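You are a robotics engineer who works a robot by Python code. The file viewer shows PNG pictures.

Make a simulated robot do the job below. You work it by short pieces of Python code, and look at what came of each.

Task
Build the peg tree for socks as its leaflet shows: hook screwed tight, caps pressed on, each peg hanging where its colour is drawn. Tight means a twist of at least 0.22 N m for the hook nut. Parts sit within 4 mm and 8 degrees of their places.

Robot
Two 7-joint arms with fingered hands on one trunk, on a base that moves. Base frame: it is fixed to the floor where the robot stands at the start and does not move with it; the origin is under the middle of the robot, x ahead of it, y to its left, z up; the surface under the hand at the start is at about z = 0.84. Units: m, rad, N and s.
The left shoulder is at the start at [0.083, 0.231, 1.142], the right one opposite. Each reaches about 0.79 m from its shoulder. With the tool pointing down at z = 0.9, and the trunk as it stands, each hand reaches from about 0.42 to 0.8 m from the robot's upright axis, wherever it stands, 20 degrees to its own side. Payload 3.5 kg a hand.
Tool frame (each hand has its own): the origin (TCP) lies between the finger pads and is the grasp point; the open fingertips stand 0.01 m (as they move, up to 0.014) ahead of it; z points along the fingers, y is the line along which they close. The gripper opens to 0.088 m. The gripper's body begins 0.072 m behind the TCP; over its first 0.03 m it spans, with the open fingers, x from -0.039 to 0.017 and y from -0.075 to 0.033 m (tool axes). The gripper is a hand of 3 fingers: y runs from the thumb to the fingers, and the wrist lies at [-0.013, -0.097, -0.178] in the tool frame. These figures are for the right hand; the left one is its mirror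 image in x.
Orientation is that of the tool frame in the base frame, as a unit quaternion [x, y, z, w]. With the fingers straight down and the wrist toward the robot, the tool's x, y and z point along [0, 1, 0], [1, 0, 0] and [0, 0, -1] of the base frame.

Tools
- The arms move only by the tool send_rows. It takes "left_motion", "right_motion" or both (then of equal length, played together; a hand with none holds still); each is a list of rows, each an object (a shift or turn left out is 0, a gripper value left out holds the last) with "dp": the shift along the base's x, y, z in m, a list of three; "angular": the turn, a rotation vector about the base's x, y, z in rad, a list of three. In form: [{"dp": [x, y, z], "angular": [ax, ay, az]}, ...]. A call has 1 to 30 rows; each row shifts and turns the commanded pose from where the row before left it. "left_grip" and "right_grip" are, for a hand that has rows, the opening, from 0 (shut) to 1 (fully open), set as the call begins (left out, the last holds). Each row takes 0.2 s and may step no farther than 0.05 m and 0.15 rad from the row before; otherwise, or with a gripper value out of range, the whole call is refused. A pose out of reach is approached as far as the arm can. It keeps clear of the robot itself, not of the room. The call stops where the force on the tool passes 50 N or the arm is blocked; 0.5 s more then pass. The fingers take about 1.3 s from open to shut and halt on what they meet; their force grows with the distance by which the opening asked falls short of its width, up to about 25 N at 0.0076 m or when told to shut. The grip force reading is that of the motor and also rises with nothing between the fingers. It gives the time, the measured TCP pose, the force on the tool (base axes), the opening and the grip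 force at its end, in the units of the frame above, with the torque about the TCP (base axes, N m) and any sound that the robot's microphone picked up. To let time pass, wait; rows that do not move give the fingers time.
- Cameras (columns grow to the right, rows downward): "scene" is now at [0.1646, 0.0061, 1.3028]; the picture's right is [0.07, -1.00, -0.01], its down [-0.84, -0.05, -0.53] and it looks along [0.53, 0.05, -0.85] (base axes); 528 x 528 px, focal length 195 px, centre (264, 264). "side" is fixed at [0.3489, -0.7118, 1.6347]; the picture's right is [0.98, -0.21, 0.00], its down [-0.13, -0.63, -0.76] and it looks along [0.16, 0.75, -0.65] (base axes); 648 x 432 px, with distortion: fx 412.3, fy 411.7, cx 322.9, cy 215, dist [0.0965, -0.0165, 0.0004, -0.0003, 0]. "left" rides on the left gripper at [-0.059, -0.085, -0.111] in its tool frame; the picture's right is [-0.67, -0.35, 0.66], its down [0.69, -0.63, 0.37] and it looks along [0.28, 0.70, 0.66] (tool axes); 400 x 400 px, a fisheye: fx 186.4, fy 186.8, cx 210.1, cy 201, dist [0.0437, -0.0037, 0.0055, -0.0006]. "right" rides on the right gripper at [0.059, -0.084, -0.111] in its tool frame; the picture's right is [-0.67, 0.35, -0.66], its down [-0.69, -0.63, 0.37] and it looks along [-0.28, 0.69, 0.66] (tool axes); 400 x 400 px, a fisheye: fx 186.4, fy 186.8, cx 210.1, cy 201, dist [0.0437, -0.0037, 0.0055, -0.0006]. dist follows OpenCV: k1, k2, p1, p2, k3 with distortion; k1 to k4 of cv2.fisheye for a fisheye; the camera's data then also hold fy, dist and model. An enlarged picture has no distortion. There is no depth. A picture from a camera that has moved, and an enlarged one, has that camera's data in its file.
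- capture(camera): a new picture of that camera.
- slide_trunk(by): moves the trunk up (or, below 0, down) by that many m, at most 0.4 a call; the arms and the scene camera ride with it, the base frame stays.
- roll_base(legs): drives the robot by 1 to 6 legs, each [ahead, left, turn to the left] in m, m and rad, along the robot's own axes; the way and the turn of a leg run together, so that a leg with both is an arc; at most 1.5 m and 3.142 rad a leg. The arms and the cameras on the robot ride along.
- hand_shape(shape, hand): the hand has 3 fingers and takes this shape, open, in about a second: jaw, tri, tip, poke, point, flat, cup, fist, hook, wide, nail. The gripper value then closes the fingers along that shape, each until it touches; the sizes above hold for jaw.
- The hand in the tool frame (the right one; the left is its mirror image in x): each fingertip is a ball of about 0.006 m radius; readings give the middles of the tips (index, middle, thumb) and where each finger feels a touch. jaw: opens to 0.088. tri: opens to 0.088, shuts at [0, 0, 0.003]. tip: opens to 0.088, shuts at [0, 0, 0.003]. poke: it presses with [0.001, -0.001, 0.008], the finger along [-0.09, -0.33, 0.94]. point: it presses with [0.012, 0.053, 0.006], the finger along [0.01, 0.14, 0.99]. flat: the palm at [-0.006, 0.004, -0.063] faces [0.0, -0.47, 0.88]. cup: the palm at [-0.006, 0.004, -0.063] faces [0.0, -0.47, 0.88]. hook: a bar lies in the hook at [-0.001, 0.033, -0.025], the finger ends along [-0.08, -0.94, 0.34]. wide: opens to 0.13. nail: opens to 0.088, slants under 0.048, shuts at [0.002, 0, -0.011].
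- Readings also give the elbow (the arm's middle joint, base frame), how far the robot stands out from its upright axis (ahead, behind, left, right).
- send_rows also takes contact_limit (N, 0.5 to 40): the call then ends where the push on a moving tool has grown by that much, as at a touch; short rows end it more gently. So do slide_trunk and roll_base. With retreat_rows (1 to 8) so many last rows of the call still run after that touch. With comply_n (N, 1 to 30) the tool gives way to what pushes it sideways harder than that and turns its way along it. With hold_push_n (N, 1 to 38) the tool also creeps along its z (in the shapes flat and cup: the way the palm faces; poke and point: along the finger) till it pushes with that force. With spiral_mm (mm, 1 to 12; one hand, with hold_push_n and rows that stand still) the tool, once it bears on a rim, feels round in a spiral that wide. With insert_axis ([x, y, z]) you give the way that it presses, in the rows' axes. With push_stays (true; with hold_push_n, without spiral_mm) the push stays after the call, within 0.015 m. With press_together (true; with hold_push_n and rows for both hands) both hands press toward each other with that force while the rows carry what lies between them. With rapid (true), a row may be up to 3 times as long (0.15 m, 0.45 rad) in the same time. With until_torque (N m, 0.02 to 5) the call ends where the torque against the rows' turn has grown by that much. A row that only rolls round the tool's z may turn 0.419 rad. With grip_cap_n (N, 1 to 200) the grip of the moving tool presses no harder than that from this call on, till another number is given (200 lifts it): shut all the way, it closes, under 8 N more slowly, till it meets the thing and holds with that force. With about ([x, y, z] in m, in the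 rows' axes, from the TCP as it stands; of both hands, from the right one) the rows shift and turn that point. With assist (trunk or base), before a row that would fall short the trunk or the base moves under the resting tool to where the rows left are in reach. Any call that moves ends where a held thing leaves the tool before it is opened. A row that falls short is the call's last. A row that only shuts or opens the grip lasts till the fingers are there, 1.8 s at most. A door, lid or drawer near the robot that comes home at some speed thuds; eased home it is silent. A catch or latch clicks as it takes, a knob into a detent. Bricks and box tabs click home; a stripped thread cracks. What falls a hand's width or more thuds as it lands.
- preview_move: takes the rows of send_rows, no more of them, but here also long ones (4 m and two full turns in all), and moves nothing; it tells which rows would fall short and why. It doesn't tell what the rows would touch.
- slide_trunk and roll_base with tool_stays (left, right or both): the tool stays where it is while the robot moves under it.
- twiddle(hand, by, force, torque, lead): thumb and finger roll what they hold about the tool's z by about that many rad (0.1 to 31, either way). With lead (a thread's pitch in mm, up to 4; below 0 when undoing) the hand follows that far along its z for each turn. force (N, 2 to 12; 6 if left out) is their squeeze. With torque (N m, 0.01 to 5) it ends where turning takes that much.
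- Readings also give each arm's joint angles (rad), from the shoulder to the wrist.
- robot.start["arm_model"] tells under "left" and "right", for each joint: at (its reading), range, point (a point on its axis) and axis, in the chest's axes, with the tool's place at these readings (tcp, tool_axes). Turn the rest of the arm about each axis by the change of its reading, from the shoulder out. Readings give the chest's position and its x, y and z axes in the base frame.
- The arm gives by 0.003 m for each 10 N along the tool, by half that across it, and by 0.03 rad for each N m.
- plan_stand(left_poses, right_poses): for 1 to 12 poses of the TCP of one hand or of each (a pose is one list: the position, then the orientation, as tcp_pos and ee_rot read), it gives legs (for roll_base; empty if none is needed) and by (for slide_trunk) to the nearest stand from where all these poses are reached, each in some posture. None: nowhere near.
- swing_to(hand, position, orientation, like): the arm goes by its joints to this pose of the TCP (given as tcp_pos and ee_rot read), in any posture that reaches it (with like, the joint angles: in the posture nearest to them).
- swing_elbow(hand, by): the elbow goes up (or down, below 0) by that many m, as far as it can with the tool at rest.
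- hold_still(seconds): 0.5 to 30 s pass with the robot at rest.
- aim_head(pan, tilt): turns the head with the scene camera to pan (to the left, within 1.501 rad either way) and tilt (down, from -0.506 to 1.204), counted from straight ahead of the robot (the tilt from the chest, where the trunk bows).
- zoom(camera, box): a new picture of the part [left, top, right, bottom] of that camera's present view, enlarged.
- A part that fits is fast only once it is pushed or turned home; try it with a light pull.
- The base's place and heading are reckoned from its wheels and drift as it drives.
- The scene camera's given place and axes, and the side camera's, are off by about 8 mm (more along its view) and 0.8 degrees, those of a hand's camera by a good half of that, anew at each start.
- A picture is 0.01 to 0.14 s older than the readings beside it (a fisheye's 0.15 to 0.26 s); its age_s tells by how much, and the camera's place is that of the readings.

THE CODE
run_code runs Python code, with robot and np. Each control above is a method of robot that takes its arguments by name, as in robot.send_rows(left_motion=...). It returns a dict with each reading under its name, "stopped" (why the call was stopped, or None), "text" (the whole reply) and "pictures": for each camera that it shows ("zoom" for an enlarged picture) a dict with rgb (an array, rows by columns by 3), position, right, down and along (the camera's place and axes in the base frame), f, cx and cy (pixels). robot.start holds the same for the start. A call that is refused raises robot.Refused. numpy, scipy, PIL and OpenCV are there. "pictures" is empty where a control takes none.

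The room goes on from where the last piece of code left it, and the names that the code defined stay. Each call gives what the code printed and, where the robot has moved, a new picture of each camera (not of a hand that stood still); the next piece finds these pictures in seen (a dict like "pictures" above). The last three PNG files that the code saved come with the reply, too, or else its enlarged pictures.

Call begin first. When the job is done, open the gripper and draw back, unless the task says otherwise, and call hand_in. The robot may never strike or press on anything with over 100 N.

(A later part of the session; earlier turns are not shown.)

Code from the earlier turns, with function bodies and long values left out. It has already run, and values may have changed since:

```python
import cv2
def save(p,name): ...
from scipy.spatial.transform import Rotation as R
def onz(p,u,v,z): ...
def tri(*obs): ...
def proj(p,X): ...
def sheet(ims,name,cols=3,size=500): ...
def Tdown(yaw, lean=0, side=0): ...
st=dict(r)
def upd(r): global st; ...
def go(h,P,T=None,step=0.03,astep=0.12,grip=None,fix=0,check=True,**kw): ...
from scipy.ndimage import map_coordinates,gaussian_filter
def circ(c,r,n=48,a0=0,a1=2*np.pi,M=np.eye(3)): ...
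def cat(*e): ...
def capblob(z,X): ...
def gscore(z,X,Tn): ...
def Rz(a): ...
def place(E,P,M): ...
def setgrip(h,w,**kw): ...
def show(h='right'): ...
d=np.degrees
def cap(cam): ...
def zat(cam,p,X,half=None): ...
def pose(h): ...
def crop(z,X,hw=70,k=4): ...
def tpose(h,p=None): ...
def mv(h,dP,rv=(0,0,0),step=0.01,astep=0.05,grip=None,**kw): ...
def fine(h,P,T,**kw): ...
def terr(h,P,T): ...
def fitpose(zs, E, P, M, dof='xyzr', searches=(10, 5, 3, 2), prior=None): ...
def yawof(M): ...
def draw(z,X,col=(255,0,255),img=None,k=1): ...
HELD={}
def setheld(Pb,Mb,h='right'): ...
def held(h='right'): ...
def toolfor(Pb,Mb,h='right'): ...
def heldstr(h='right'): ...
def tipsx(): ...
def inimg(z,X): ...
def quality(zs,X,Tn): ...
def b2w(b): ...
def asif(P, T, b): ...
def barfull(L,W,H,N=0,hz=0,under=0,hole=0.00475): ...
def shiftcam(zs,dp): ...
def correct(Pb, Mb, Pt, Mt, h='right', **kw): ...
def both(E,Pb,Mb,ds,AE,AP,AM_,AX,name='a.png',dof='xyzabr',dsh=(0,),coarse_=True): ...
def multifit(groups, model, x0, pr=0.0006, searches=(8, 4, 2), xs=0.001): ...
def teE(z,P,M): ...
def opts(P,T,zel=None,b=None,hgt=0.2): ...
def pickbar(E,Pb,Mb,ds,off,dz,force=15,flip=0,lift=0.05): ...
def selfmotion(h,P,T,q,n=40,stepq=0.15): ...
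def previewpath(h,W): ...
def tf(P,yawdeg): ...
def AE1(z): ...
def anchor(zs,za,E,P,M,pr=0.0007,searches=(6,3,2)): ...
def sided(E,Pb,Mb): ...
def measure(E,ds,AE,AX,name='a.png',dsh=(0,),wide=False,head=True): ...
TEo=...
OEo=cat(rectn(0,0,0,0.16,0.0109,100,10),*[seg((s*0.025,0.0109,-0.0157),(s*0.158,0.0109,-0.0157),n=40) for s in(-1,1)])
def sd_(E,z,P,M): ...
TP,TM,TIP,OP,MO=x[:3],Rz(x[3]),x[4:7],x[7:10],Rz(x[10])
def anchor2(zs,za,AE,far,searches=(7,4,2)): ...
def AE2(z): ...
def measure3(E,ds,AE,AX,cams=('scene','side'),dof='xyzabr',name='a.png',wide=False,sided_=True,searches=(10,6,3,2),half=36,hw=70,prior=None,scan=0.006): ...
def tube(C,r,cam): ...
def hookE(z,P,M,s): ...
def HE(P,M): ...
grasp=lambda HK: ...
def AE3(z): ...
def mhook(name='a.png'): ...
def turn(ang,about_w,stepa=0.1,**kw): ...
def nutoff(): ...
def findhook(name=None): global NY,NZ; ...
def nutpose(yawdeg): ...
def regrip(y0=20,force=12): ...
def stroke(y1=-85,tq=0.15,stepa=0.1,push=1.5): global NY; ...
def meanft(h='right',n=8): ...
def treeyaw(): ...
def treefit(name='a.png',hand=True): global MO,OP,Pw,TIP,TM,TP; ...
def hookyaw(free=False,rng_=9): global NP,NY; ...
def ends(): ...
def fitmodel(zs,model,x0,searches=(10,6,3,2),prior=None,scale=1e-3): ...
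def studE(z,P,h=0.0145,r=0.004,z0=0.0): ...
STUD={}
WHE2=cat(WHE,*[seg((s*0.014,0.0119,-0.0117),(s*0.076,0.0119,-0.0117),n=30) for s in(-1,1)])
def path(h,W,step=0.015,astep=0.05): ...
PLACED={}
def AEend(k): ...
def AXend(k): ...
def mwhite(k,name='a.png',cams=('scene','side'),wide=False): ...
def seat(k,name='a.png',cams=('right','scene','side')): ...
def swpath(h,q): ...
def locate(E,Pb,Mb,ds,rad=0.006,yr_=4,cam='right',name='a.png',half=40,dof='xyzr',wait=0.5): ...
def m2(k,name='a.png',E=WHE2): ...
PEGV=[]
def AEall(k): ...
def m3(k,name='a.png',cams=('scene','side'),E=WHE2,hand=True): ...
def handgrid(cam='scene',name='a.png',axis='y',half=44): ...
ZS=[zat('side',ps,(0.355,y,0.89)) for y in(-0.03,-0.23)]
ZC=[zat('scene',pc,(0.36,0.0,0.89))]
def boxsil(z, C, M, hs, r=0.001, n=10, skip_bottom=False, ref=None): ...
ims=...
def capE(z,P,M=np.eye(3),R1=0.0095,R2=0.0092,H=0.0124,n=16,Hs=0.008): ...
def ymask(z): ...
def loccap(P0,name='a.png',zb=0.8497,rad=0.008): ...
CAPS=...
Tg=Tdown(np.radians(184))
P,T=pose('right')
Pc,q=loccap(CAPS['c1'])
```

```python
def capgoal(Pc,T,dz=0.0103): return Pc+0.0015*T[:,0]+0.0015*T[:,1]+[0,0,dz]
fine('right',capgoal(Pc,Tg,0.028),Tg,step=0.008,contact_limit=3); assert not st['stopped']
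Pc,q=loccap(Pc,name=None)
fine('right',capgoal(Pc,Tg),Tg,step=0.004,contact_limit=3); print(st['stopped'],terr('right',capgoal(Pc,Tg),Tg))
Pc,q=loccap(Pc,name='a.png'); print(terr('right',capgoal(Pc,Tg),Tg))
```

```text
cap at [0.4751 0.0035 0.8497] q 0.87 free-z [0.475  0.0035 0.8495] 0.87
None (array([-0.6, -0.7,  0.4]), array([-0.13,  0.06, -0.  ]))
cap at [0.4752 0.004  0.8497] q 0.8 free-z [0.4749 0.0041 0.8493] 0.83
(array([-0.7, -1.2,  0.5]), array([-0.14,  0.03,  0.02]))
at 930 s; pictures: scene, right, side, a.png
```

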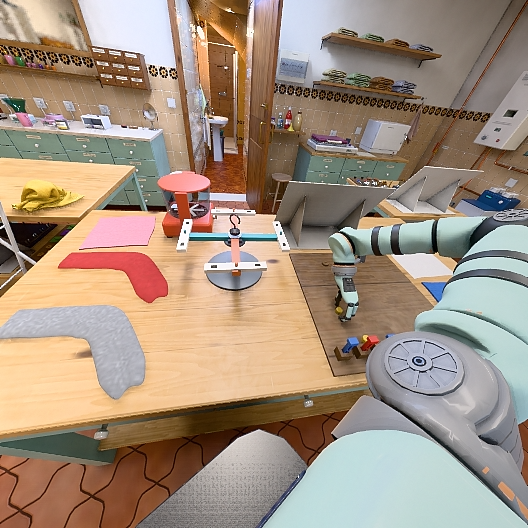

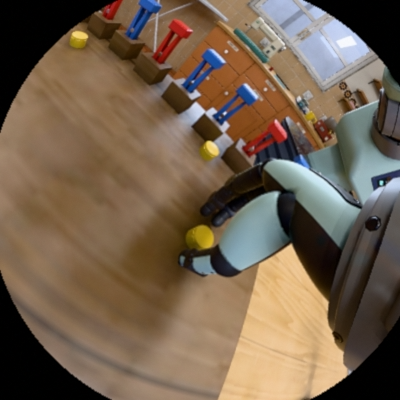

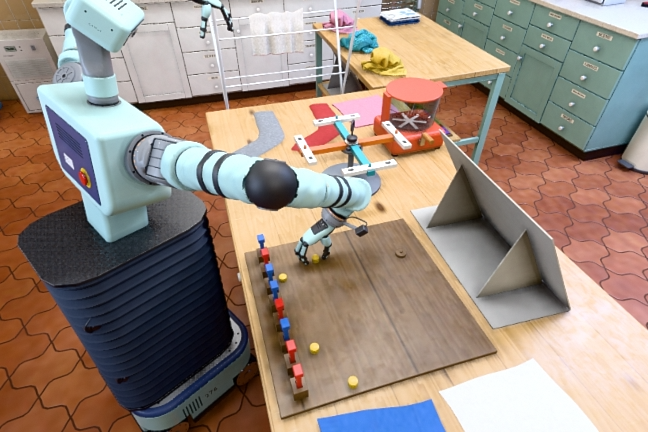

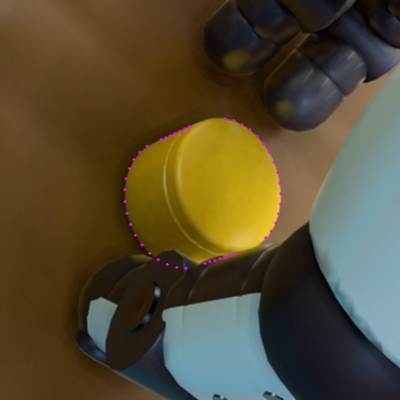

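```python
def capheld(name='a.png',fitrot=True):
    upd(robot.hold_still(seconds=0.5)); Pb,Mb=held(); z=zat('right',cap('right'),Pb+[0,0,0.006],34)
    g=np.arange(-0.003,0.0031,0.0005); G=[Pb+[a,b_,0] for a in g for b_ in g]; P1=G[int(np.argmax([gscore(z,*capE(z,P,Mb)).mean() for P in G]))]
    def pm(x): return x[:3],R.from_rotvec([x[3],x[4],0]).as_matrix()@Mb
    x,info=fitmodel([z],lambda x,z:capE(z,*pm(x)),np.r_[P1,0,0],searches=(6,4,2),prior=[0.01,0.01,0.002,0.1,0.1]); P,M=pm(x); setheld(P,M)
    print('cap held',heldstr(),'q',quality([z],*capE(z,P,M)),'tilt',np.round(np.degrees(M[:2,2]),1))
    if name: save(draw(z,capE(z,P,M)[0]),name)
    return P,M,z
setheld(Pc,Rz(yawof(tpose('right')[1])))
setgrip('right',0,grip_cap_n=6); print(tipsx()); show()
mv('right',(0,0,0.008),step=0.002); mv('right',(0,0,0.03),step=0.008)
Pb,Mb,z=capheld(); print(tipsx())
```

```text
(5.4 9.0 3.8) (-9.5 9.4 3.4) (0.7 -14.7 1.6) gf 4.7
tcp [0.4685, -0.0025, 0.8605] F [0.1, -0.3, 0.4] Tq [0.01, 0.02, 0.01] w 0.0108 gf 4.7 tips [[0.0054, 0.009, 0.0038], [-0.0095, 0.0094, 0.0034], [0.0007, -0.0147, 0.0016]] q [1.073, 1.887, -1.457, 1.855, -1.581, 1.819, -0.035] elbow [0.3659, -0.1235, 1.2018] stop None
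   left_mean force: [0.09, 0.11, 0.03]
   right_mean force: [0.07, 0.14, 0.01]
   right_touch: [[0.0021, 0.006, 0.0027], [-0.0072, 0.0055, 0.0032], [-0.0016, -0.011, 0.0008]]
   right joints allow a turn about the tool's z of: [3.142, -2.094]
cap held off [-5.1 -1.4 11.1] rot [1.35 4.32 0.01] q 0.57 tilt [-0.9 -4.2]
(5.4 9.0 3.8) (-9.5 9.4 3.4) (0.7 -14.7 1.6) gf 4.7
at 935 s; pictures: scene, right, side, a.png
```

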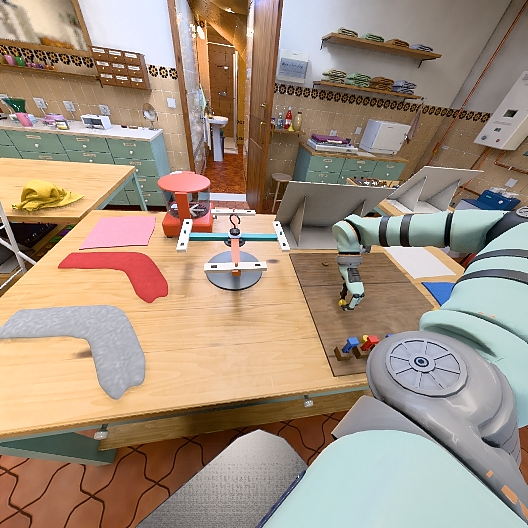

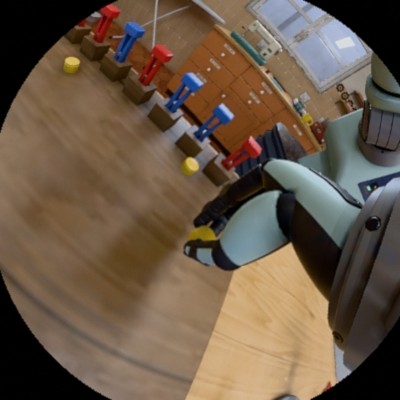

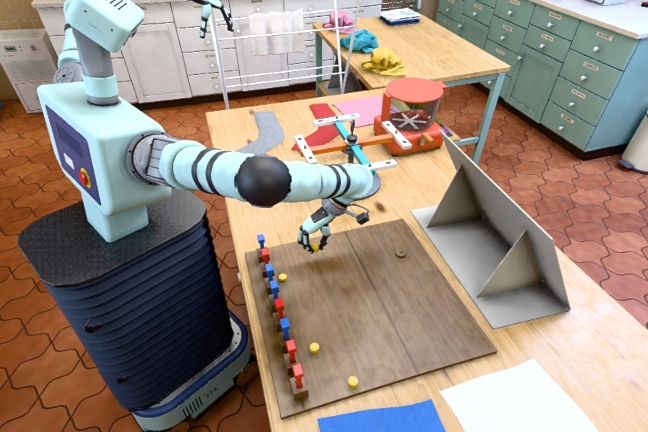

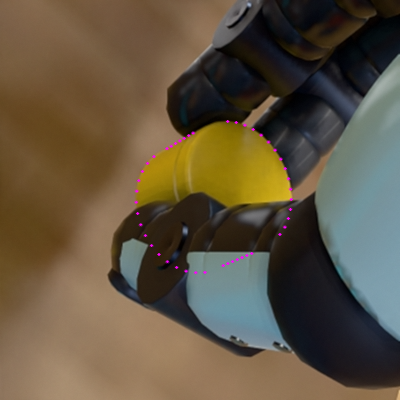

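```python
ims=[]
for cam in('side','scene'):
    z=zat(cam,cap(cam),Pb); c=crop(z,Pb+[0,0,0.006],50,5); ims.append(draw(c,capE(c,Pb,Mb)[0]))
sheet(ims,'a.png',cols=2)
```

```text
at 935 s; pictures: a.png
```

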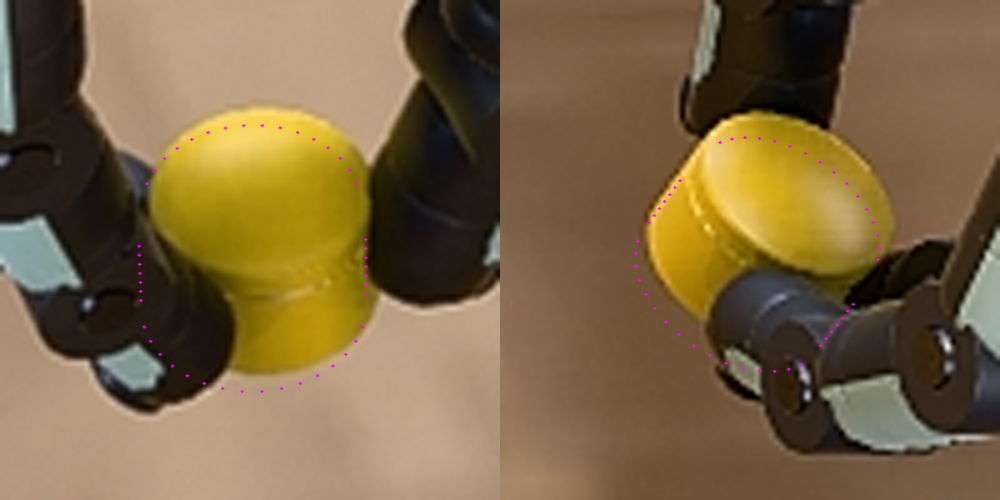

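```python
ps=cap('side'); pc=cap('scene'); ims=[]
def studtop(z,P,zt,r=0.004):
    v=z['position']-P; a=np.arctan2(v[1],v[0])
    return cat(tube(np.array([P[0],P[1],0])+np.outer(np.linspace(P[2]+0.001,zt-0.0025,8),[0,0,1]),r,z['position']))
for kk in ['near','R','far','L']:
    AE=AEend(kk); zc=[]
    for cam,p in(('scene',pc),('side',ps)):
        z=zat(cam,p,STUD[kk]); 
        E,Pc_,Mc=(TEo,TP,TM) if kk in'LR' else (OEo,OP,MO)
        def AE(z):
            X,Tn=sd_(E,z,Pc_,Mc); s=(X-TP)@(STUD[kk]-TP)/0.145; m=(s>0.03)&(s<0.12)
            return cat((X[m],Tn[m]),*[studtop(z,STUD[kk]+[0,0,0.007],STUD[kk][2]+0.017)]*4)
        d2,q2=anchor2([z],[z],AE,True); zc.append(z); print(kk,cam,np.round(d2*1e3,1),q2)
    best_=None
    for dz in(0.006,0.008):
      for t in(-2,0,2):
        P0=STUD[kk]+[0,0,dz]; M0=Rz(ends()[kk][1]+np.radians(t)); Es=sided(WHE2,P0,M0)
        P,M,info=fitpose(zc,Es,P0,M0,'xyzabr',searches=(5,3,2))
        if best_ is None or info['n']>best_[2]['n']: best_=(P,M,info)
    P,M,info=best_; PLACED[kk]=(P,M); print('   rel',np.round((P-STUD[kk])*1e3,1),'tilt',np.round(np.degrees(M[:2,2]),2),'yaw',round(d(yawof(M)-ends()[kk][1]),2),info)
    ims+=[cv2.resize(draw(c,AE(c)[0],(0,255,0),draw(c,place(Es(c),P,M)[0])),(400,400)) for c in [crop(z,P,90,3) for z in zc]]
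sheet(ims,'a.png',cols=4)
```

```text
near scene [-2.1  1.1 -2.2] 0.99
near side [-0.1 -0.  -0.1] 1.0
   rel [1.5 1.2 2. ] tilt [-0.97 -0.37] yaw 1.64 {'inl': 0.77, 'n': 466, 'med': 0.2}
R scene [-0.4  1.1 -1. ] 1.0
R side [-0.2  0.1 -0.1] 0.96
   rel [-0.1  0.4  5.7] tilt [-0.15 -0.04] yaw 1.06 {'inl': 0.78, 'n': 474, 'med': 0.31}
far scene [-1.4  1.4 -2.5] 0.74
far side [-0.1 -0.  -0.1] 1.0
   rel [-0.7 -0.3  5.9] tilt [-1.27 -0.75] yaw 2.1 {'inl': 0.66, 'n': 399, 'med': 0.22}
L scene [-0.9  1.1 -0.8] 1.0
L side [ 0.  -0.2 -0.4] 0.94
   rel [0.1 0.1 6.5] tilt [-0.03 -1.42] yaw 1.18 {'inl': 0.95, 'n': 577, 'med': 0.25}
at 935 s; pictures: a.png
```

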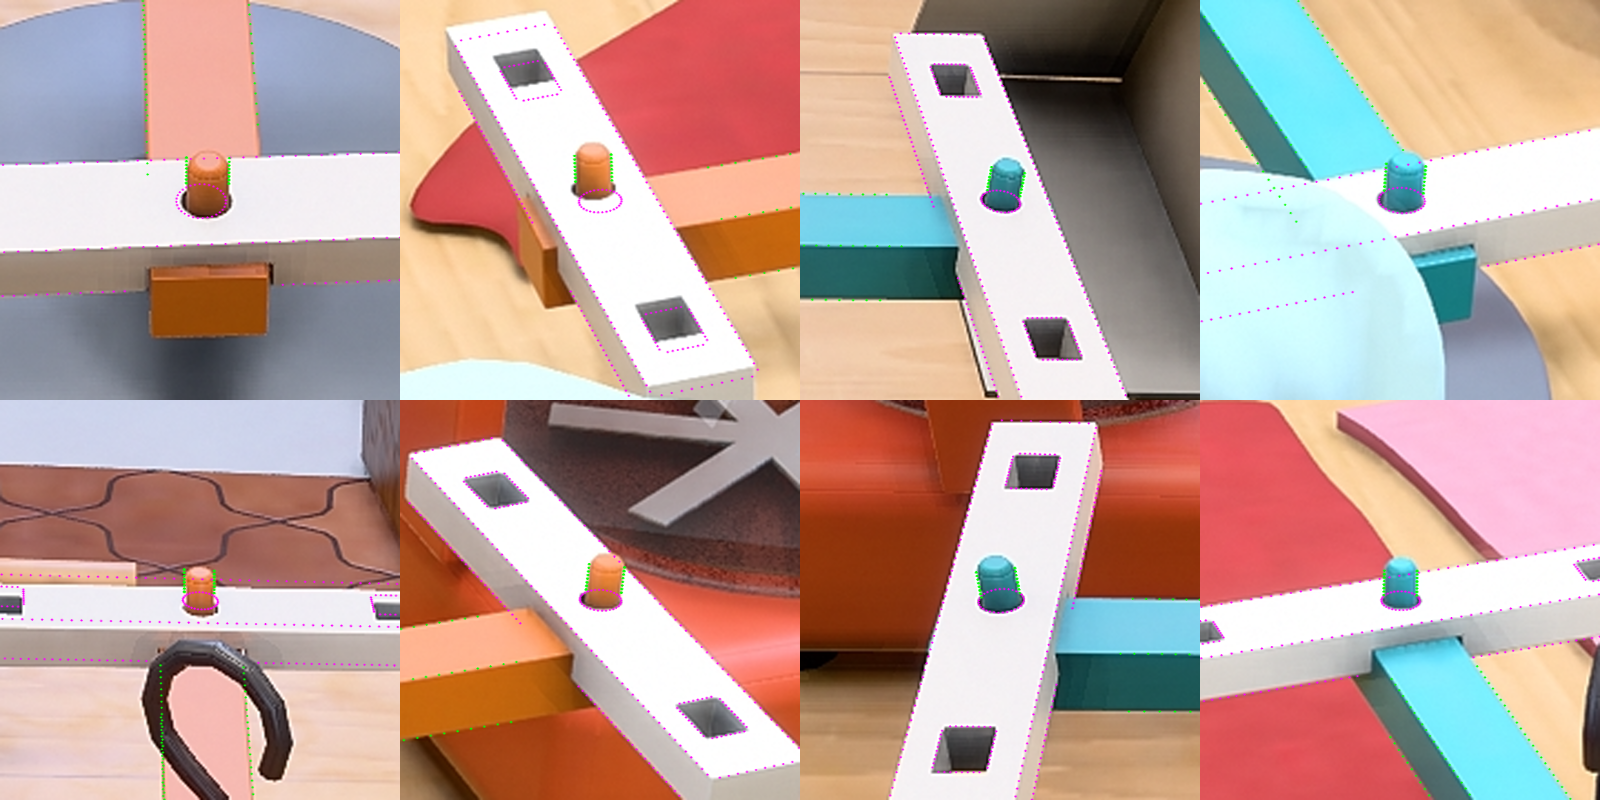

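```python
def crossE(z):
    out=[]
    for E,Pc_,Mc in((TEo,TP,TM),(OEo,OP,MO)):
        X,Tn=sd_(E,z,Pc_,Mc); s=np.linalg.norm((X-TP)[:,:2],axis=1); m=(s>0.03)&(s<0.12); out.append((X[m],Tn[m]))
    return cat(*out)
zsc={kk:zat('scene',pc,STUD[kk]) for kk in STUD}; zsd={kk:zat('side',ps,STUD[kk]) for kk in STUD}
print(anchor2(zsc.values(),[zat('scene',pc,TP)],crossE,True),anchor2(zsd.values(),[zat('side',ps,TP+[0,0.05,0])],crossE,True))
ims=[]
for kk in ['near','R','far','L']:
    zc=[zsc[kk],zsd[kk]]; res=[]
    for t in(-2,0,2):
        P0=STUD[kk]+[0,0,0.006]; M0=Rz(ends()[kk][1]+np.radians(t)); Es=sided(WHE2,P0,M0); res.append(fitpose(zc,Es,P0,M0,'xyzr',searches=(4,3,2)))
    P,M,info=max(res,key=lambda r:r[2]['n']); PLACED[kk]=(P,M); print(kk,'rel',np.round((P-STUD[kk])*1e3,1),'yaw',round(d(yawof(M)-ends()[kk][1]),2),info)
    ims+=[cv2.resize(draw(c,place(Es(c),P,M)[0]),(400,400)) for c in [crop(z,P,90,3) for z in zc]]
sheet(ims,'a.png',cols=4)
```

```text
(array([-0.0007,  0.0013, -0.0009]), np.float64(0.92)) (array([-0.0002, -0.    , -0.0001]), np.float64(0.97))
near rel [-0.5  0.1  6.6] yaw 1.45 {'inl': 0.88, 'n': 535, 'med': 0.23}
R rel [-0.   0.5  5.6] yaw 1.01 {'inl': 0.77, 'n': 469, 'med': 0.34}
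far rel [-0.7 -0.3  5.8] yaw 1.55 {'inl': 0.89, 'n': 542, 'med': 0.37}
L rel [-0.3  0.2  6.8] yaw 1.26 {'inl': 0.91, 'n': 553, 'med': 0.33}
at 935 s; pictures: a.png
```

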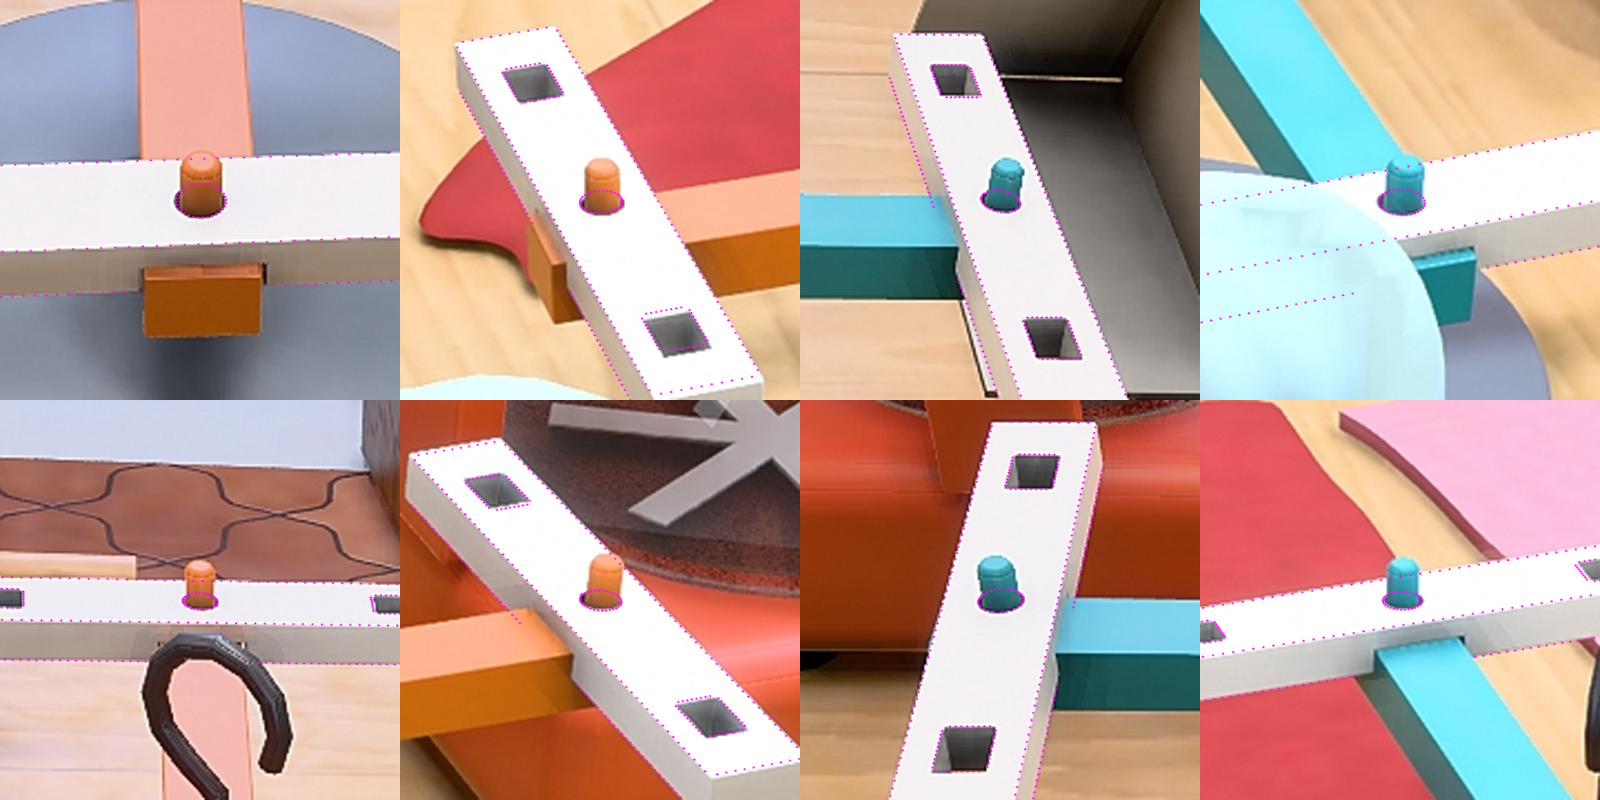

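```python
def darkmask(z,thr=62):
    v=z['rgb'].max(2); m=(v<thr).astype(np.uint8); m=cv2.morphologyEx(m,cv2.MORPH_OPEN,np.ones((3,3),np.uint8)); return cv2.dilate(m,np.ones((3,3),np.uint8))>0
def WE(k,stud=True):
    P,M=PLACED[k]
    def AE(z):
        X,Tn=sd_(WHE2,z,P,M); m=np.linalg.norm(X-P,axis=1)>(0 if stud else 0.013); parts=[(X[m],Tn[m])]
        if stud: parts+=[studtop(z,STUD[k]+[0,0,0.007],STUD[k][2]+0.016)]*3
        return cat(*parts)
    return AE
def capok(z,P,M):
    # edge points of the cap that are really seen: yellow inside
    X,Tn=capE(z,P,M); uv=proj(z,X); c=proj(z,P+0.006*M[:,2]); y=ymask(z); H,W=y.shape
    ins=uv+(c-uv)*0.16; out=uv-(c-uv)*0.12; g=lambda a:y[np.clip(a[:,1].round().astype(int),0,H-1),np.clip(a[:,0].round().astype(int),0,W-1)]
    return g(ins)
def capfit(zs,Pb,Mb,rad=0.003,ptilt=0.15):
    g=np.arange(-rad,rad+1e-6,0.00075); G=[Pb+[a,b,c] for a in g for b in g for c in g[1:-1]]; sc=np.zeros(len(G))
    for z in zs:
        X,Tn=capE(z,Pb,Mb); XX=np.vstack([X+P-Pb for P in G]); uv=proj(z,XX); cc=np.repeat(proj(z,np.array(G)+0.006*Mb[:,2]),len(X),0); y=cv2.GaussianBlur(ymask(z).astype(np.float32),(0,0),1)
        f=lambda a:map_coordinates(y,[a[:,1],a[:,0]],order=1,mode='nearest')
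        sc+=(f(uv+(cc-uv)*0.07)-2*f(uv-(cc-uv)*0.07)).reshape(len(G),-1).mean(1)
    P1=G[int(np.argmax(sc))]; x=np.r_[P1,0,0]
    pm=lambda x:(x[:3],R.from_rotvec([x[3],x[4],0]).as_matrix()@Mb)
    for it in range(2):
        ok={id(z):capok(z,*pm(x)) for z in zs}
        def mod(x,z): X,Tn=capE(z,*pm(x)); return X[ok[id(z)]],Tn[ok[id(z)]]
        x,info=fitmodel([z for z in zs if ok[id(z)].sum()>5],mod,x,searches=(4,2),prior=[0.01,0.01,0.01,ptilt,ptilt])
    return (*pm(x),info,{id(z):mod(x,z) for z in zs})
def mcap(k,cams=('scene','side'),name='a.png',stud=True):
    upd(robot.hold_still(seconds=0.5)); Pb,Mb=held(); AE=WE(k,stud); Pw,Mw=PLACED[k]
    p=cap('right'); zh=zat('right',p,(Pb+Pw)/2+[0,0,0.004],34); za=[zh]+[zat('right',p,Pw+s*0.05*Mw[:,0],34) for s in(-1,1)]
    d1,q1=anchor2([zh],za,AE,False); s=f'anchor {np.round(d1*1e3,1)} {q1}'; zs=[zh]
    for cam in cams:
        z=zat(cam,cap(cam),Pw+[0,0,0.01]); d2,q2=anchor2([z],[z],AE,True); s+=f' {cam} {np.round(d2*1e3,1)} {q2}'; zs.append(z)
    P,M,info,ed=capfit(zs,Pb+d1,Mb); setheld(P-d1,M)
    print(s,'\n  cap rel stud',np.round((P-STUD[k])*1e3,1),'tilt',np.round(np.degrees(M[:2,2]),1),info,'| held',heldstr())
    ims=[draw(zh,AE(zh)[0],(0,255,0),draw(zh,ed[id(zh)][0]))]
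    for z in zs[1:]:
        c=crop(z,(P+Pw)/2+[0,0,0.004],66,3); ims.append(cv2.resize(draw(c,AE(c)[0],(0,255,0),draw(c,ed[id(z)][0])),(400,400)))
    sheet(ims,name,cols=3); return P,M
def ctool(Pcap,yawdeg):
    # tool pose that holds the cap upright at Pcap, heading about yawdeg
    Ty=Tdown(np.radians(yawdeg)); a=Ty@HELD['right'][1][:,2]; rv=np.cross(a,[0,0,1]); T=R.from_rotvec(rv).as_matrix()@Ty
    return np.array(Pcap)-T@HELD['right'][0],T
zs=[z]+[zat(cam,cap(cam),Pb) for cam in('side','scene')]; zs[0]=zat('right',cap('right'),Pb+[0,0,0.006],34)
Pq,Tq=tpose('right'); HELD['right']=(np.array([-0.0025,-0.002,0.0105]),Tq.T@Rz(yawof(Tq))); Pb,Mb=held()
P,M,info,ed=capfit(zs,Pb,Mb); print(info,np.round(np.degrees(M[:2,2]),1),np.round(Tq.T@(P-Pq)*1e3,1))
k='near'
W=[ctool((0.48,0.02,0.99),-180),ctool((0.49,0.17,1.06),-200),ctool(STUD[k]+[0,0,0.07],-225),ctool(STUD[k]+[0,0,0.036],-225)]
path('right',W); show()
```

```text
{'inl': 0.8, 'n': 77, 'med': 0.38} [-11.5  -0.7] [-3.9 -3.8  8.7]
   q [1.319, 2.039, -1.293, 1.862, -1.74, 2.389, -0.192] elbow z 1.2299
   q [1.478, 1.723, -1.075, 1.782, -1.44, 2.253, 0.667] elbow z 1.2076
   q [1.527, 1.368, -1.002, 1.663, -1.377, 1.803, 1.496] elbow z 1.1855
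   q [1.438, 1.37, -1.004, 1.7, -1.368, 1.7, 1.503] elbow z 1.1709
tcp [0.5079, 0.3135, 1.0332] F [-0.2, -0.6, -0.9] Tq [0.0, -0.01, -0.03] w 0.0107 gf 4.2 tips [[0.0052, 0.0078, 0.0031], [-0.0095, 0.0094, 0.0034], [0.0007, -0.0147, 0.0016]] q [1.438, 1.37, -1.004, 1.7, -1.368, 1.7, 1.503] elbow [0.4642, -0.003, 1.1709] stop None
   right_touch: [[0.0024, 0.0049, 0.0029], [-0.0076, 0.0061, 0.003], [-0.0019, -0.0114, 0.0022]]
   right joints allow a turn about the tool's z of: [1.047, -5.061]
at 943 s; pictures: scene, right, side, 2388_zoom.png, 2390_zoom.png, 2392_zoom.png
```

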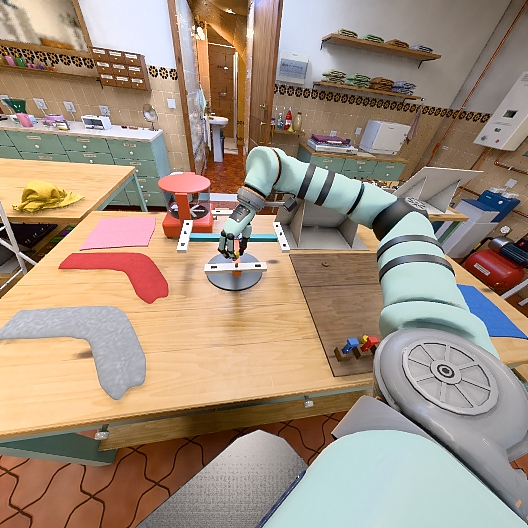

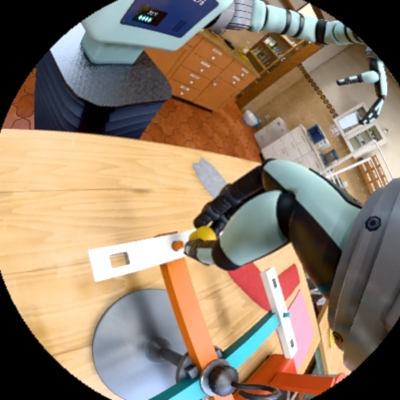

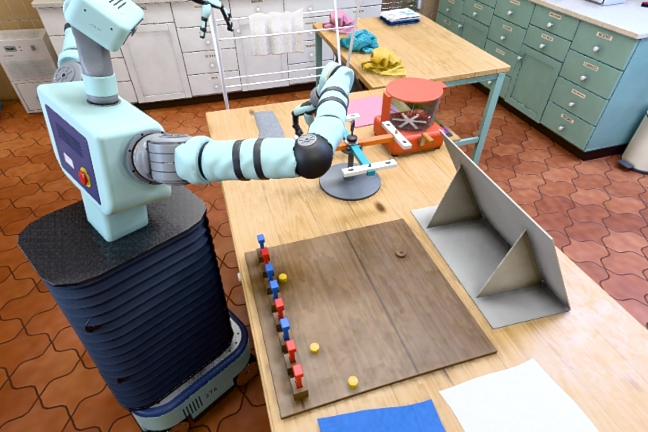

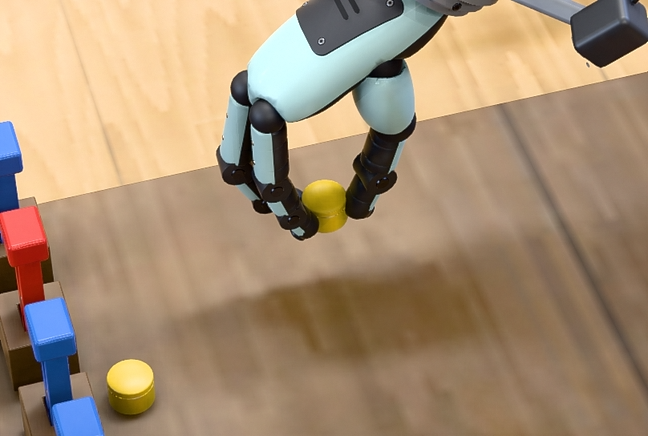

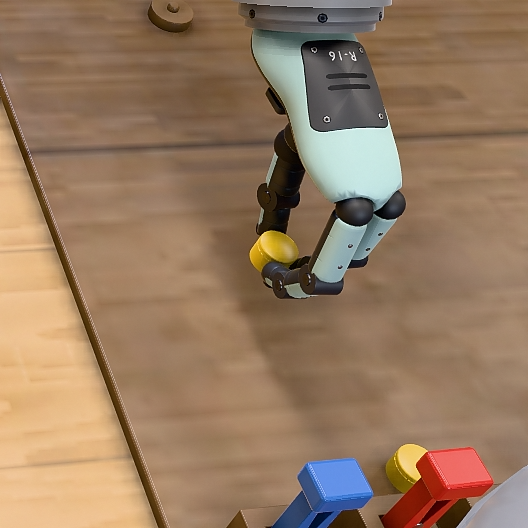

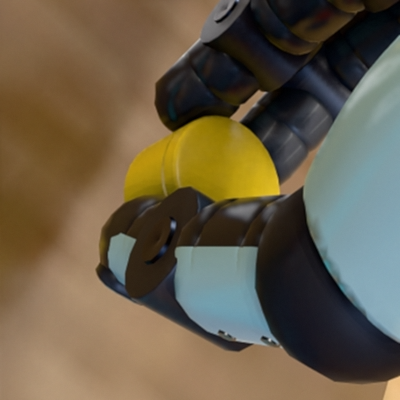

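```python
Pb,Mb=mcap(k,cams=('scene',))
```

```text
anchor [-1.1  0.9  0.8] 0.45 scene [-0.7  1.1 -0.8] 0.91 
  cap rel stud [ 2.4  3.5 36.3] tilt [-4.7 -1.6] {'inl': 0.97, 'n': 38, 'med': 0.23} | held off [-5.  -2.8  9.5] rot [2.57 4.6  0.02]
at 943 s; pictures: scene, side, a.png
```

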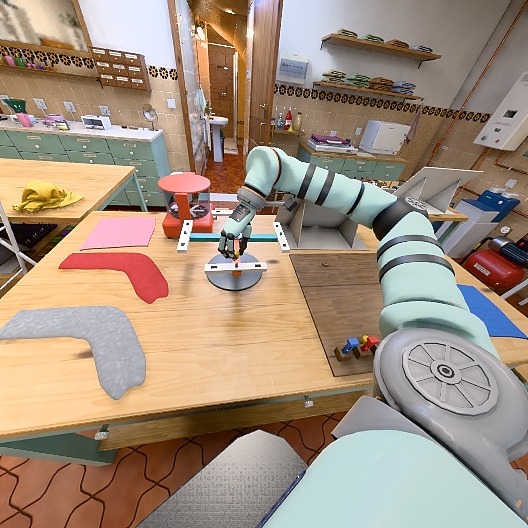

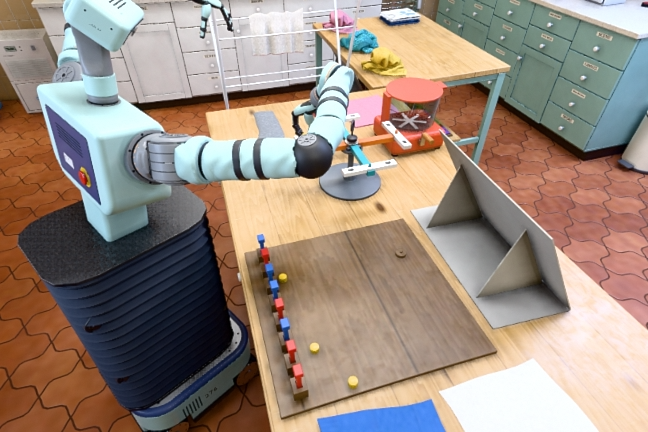

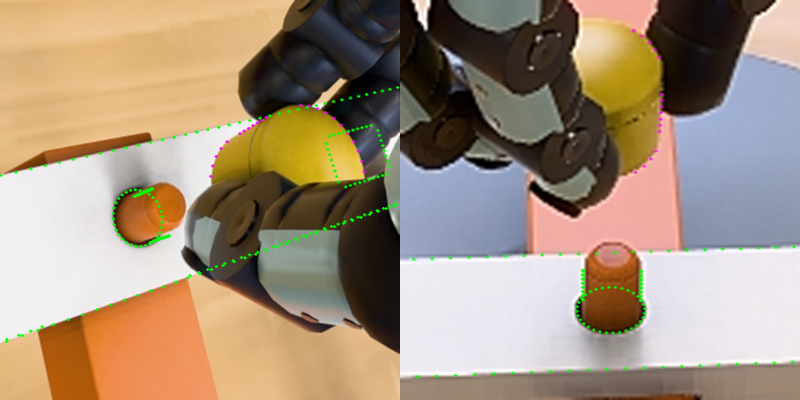

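```python
go('right',*ctool(STUD[k]+[0,0,0.03],-255),step=0.008,astep=0.06)
upd(robot.swing_elbow(hand='right',by=0.09)); show()
Pb,Mb=mcap(k)
```

```text
tcp [0.5049, 0.3133, 1.0313] F [0.0, -0.4, 0.1] Tq [0.01, -0.01, -0.02] w 0.011 gf 4.4 tips [[0.0052, 0.0078, 0.0031], [-0.0099, 0.0102, 0.0042], [-0.0007, -0.0137, 0.002]] q [2.155, 1.548, -1.979, 1.883, -0.895, 1.045, 1.958] elbow [0.4203, -0.0309, 1.2603] stop None
   right_touch: [[0.0012, 0.0049, 0.0032], [-0.0074, 0.007, 0.0028], [-0.0023, -0.01, 0.0029]]
anchor [1.  1.7 0.2] 0.57 scene [-0.8  1.2 -0.8] 0.91 side [-0.8  0.7  0.9] 0.47 
  cap rel stud [-0.6  2.9 30. ] tilt [0.7 0.1] {'inl': 0.81, 'n': 39, 'med': 0.26} | held off [-6.1 -1.3 10.4] rot [2.38 4.09 0.02]
at 947 s; pictures: scene, right, side, a.png
```

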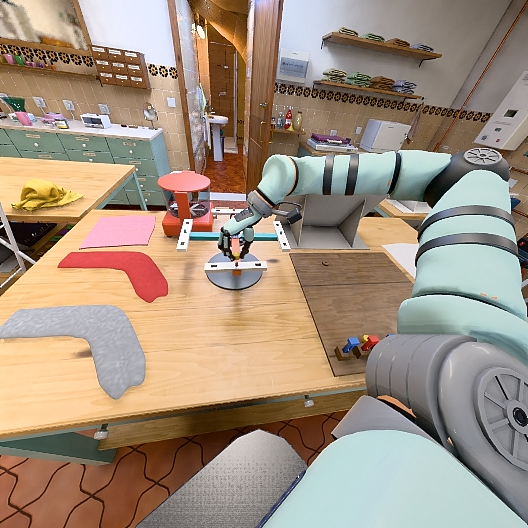

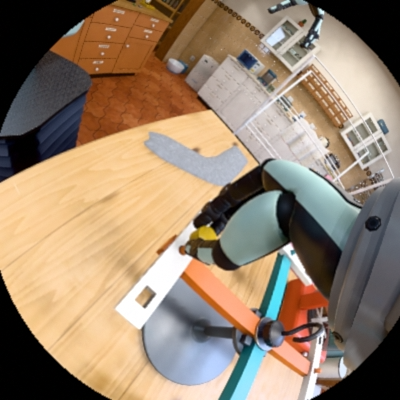

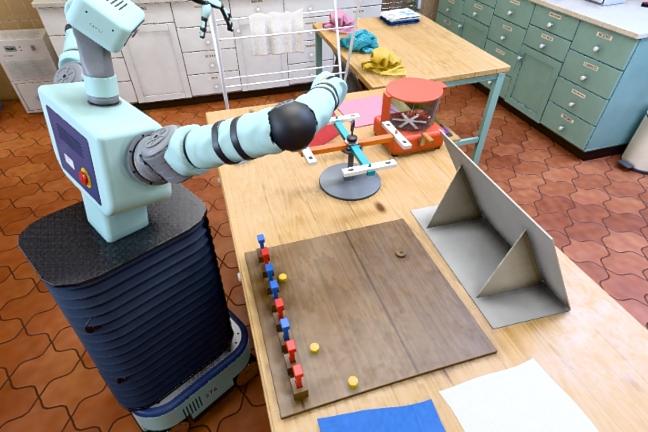

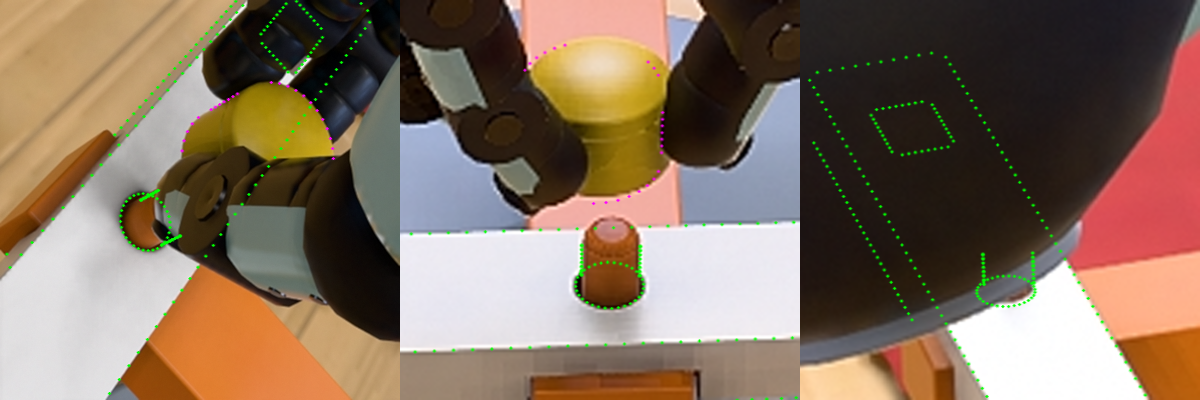

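```python
def ymask(z):
    hsv=cv2.cvtColor(z['rgb'],cv2.COLOR_RGB2HSV); h,s,v=[hsv[...,i].astype(int) for i in range(3)]
    m=((h>=21)&(h<=36)&(s>110)&(v>50))|((h>=22)&(h<=36)&(s>45)&(v>150)&(s<=110))
    return cv2.morphologyEx(m.astype(np.uint8),cv2.MORPH_CLOSE,np.ones((3,3),np.uint8))>0
upd(robot.swing_elbow(hand='right',by=-0.05))
Pb,Mb=mcap(k,cams=('scene',))
z=zat('scene',cap('scene'),Pb); c=crop(z,Pb,66,3); zh=zat('right',cap('right'),Pb,34)
sheet([np.uint8(ymask(c)[...,None]*[255,255,255]),np.uint8(ymask(zh)[...,None]*[255,255,255])],'b.png')
```

```text
anchor [0.2 1.3 0.4] 0.53 scene [-0.8  1.  -0.8] 0.94 
  cap rel stud [-1.3  1.  31.4] tilt [2.  4.9] {'inl': 0.89, 'n': 42, 'med': 0.34} | held off [-5.3 -2.6  9.1] rot [ 6.62  1.53 -0.24]
at 949 s; pictures: scene, side, a.png, b.png
```

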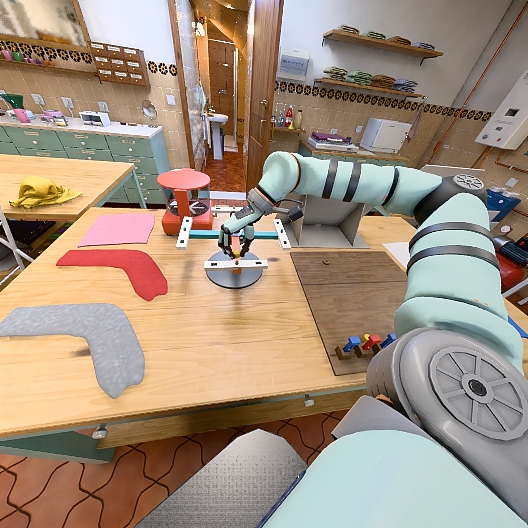

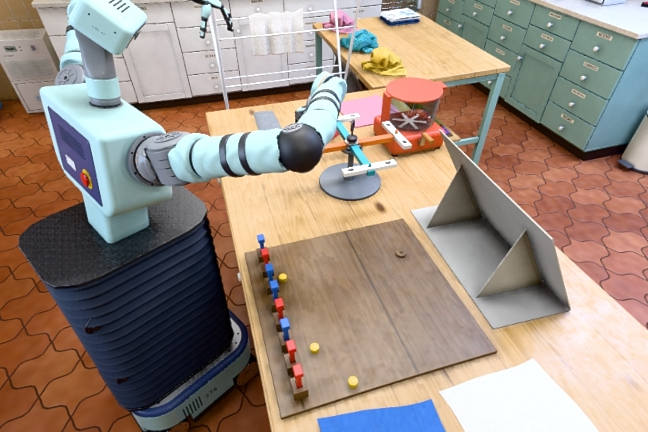

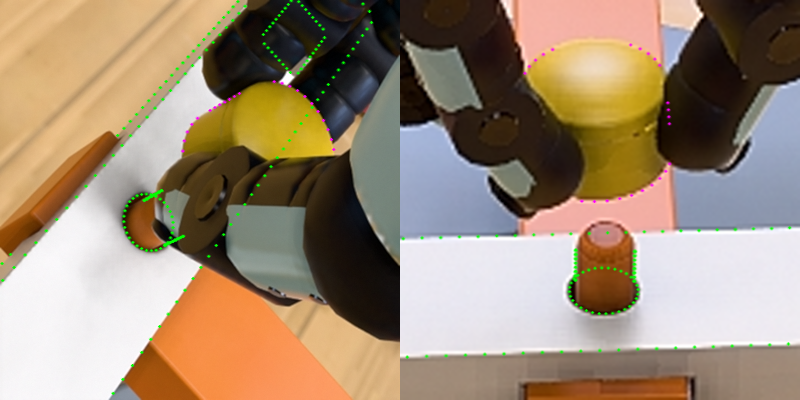

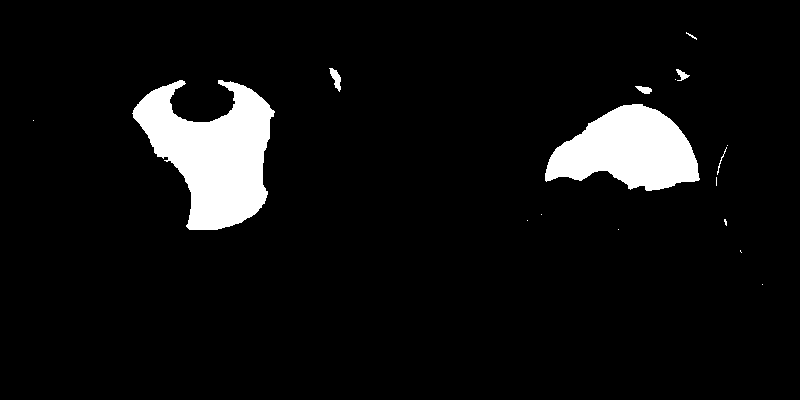

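```python
def ccorrect(Pb,Mb,Pt,gain=1.0,**kw):
    rv=np.cross(Mb[:,2],[0,0,1])*gain; return correct(Pb,Mb,Pt,R.from_rotvec(rv).as_matrix()@Mb,**{'step':0.003,'contact_limit':2.5,**kw})
ccorrect(Pb,Mb,STUD[k]+[0,0,0.021],0.8); print(st['stopped'])
Pb,Mb=mcap(k,cams=('scene',)); print(tipsx())
```

```text
None
anchor [-0.7  1.1  1.1] 0.56 scene [-0.7  1.  -0.8] 0.91 
  cap rel stud [ 1.   1.4 21.6] tilt [-1.7 -1.4] {'inl': 0.8, 'n': 39, 'med': 0.22} | held off [-5.6 -2.4  9.2] rot [ 4.84  4.33 -0.07]
(5.2 7.8 3.1) (-9.9 10.2 4.2) (-0.7 -13.7 2.0) gf 3.6
at 951 s; pictures: scene, right, side, a.png
```

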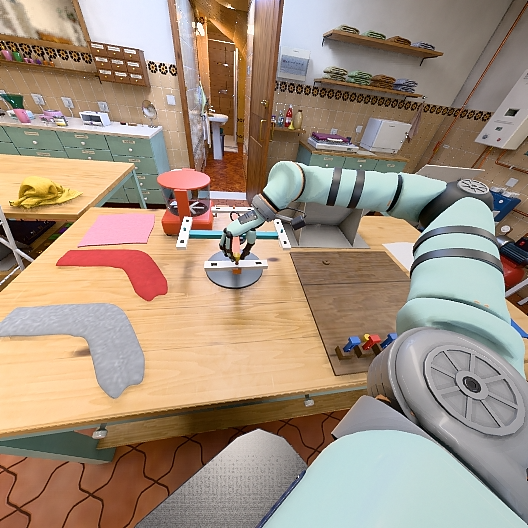

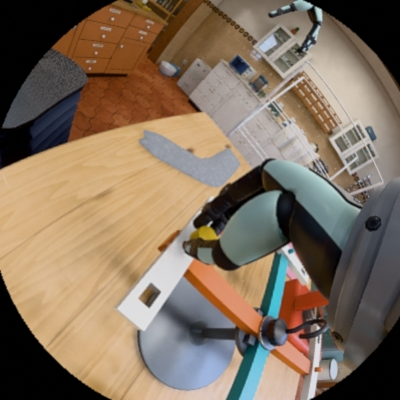

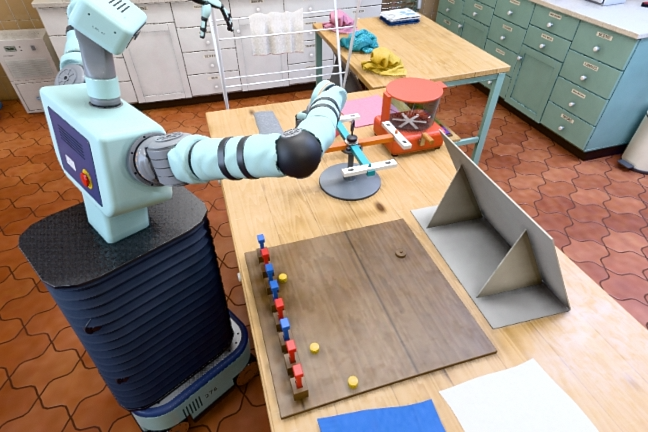

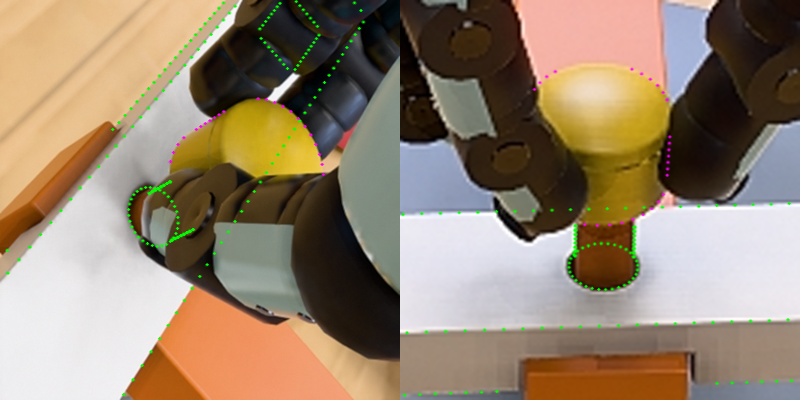

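```python
P0=tpose('right')[0]
mv('right',(-0.0007,-0.0009,-0.002),step=0.001,contact_limit=2); print(st['stopped'],np.round((tpose('right')[0]-P0)*1e3,1))
mv('right',(0,0,-0.009),step=0.0007,contact_limit=2); print(st['stopped'],np.round((tpose('right')[0]-P0)*1e3,1)); show()
Pb,Mb=mcap(k,cams=('scene',)); print(tipsx())
```

```text
None [-1.1 -2.8 -1.5]
None [-0.4 -1.2 -9.6]
tcp [0.5057, 0.3129, 1.0093] F [-1.1, 0.1, 0.2] Tq [0.03, 0.0, 0.0] w 0.0108 gf 3.9 tips [[0.0052, 0.0078, 0.0031], [-0.0098, 0.0098, 0.0035], [-0.0003, -0.0154, 0.0029]] q [1.686, 1.613, -1.461, 1.937, -1.052, 1.042, 2.033] elbow [0.4253, -0.0504, 1.2082] stop None
   right_touch: [[0.0018, 0.0056, 0.003], [-0.0069, 0.0063, 0.0031], [-0.0022, -0.0111, 0.0021]]
   right joints allow a turn about the tool's z of: [0.524, -5.585]
anchor [-0.3  0.  -0.7] 0.5 scene [-0.7  0.7 -0.8] 0.71 
  cap rel stud [ 0.2 -1.1  9.7] tilt [3.9 1.4] {'inl': 0.83, 'n': 39, 'med': 0.29} | held off [-4.9 -2.5  9.8] rot [ 6.02 -1.71 -0.41]
(5.2 7.8 3.1) (-9.8 9.8 3.5) (-0.3 -15.4 2.9) gf 4.5
at 955 s; pictures: scene, right, side, a.png
```

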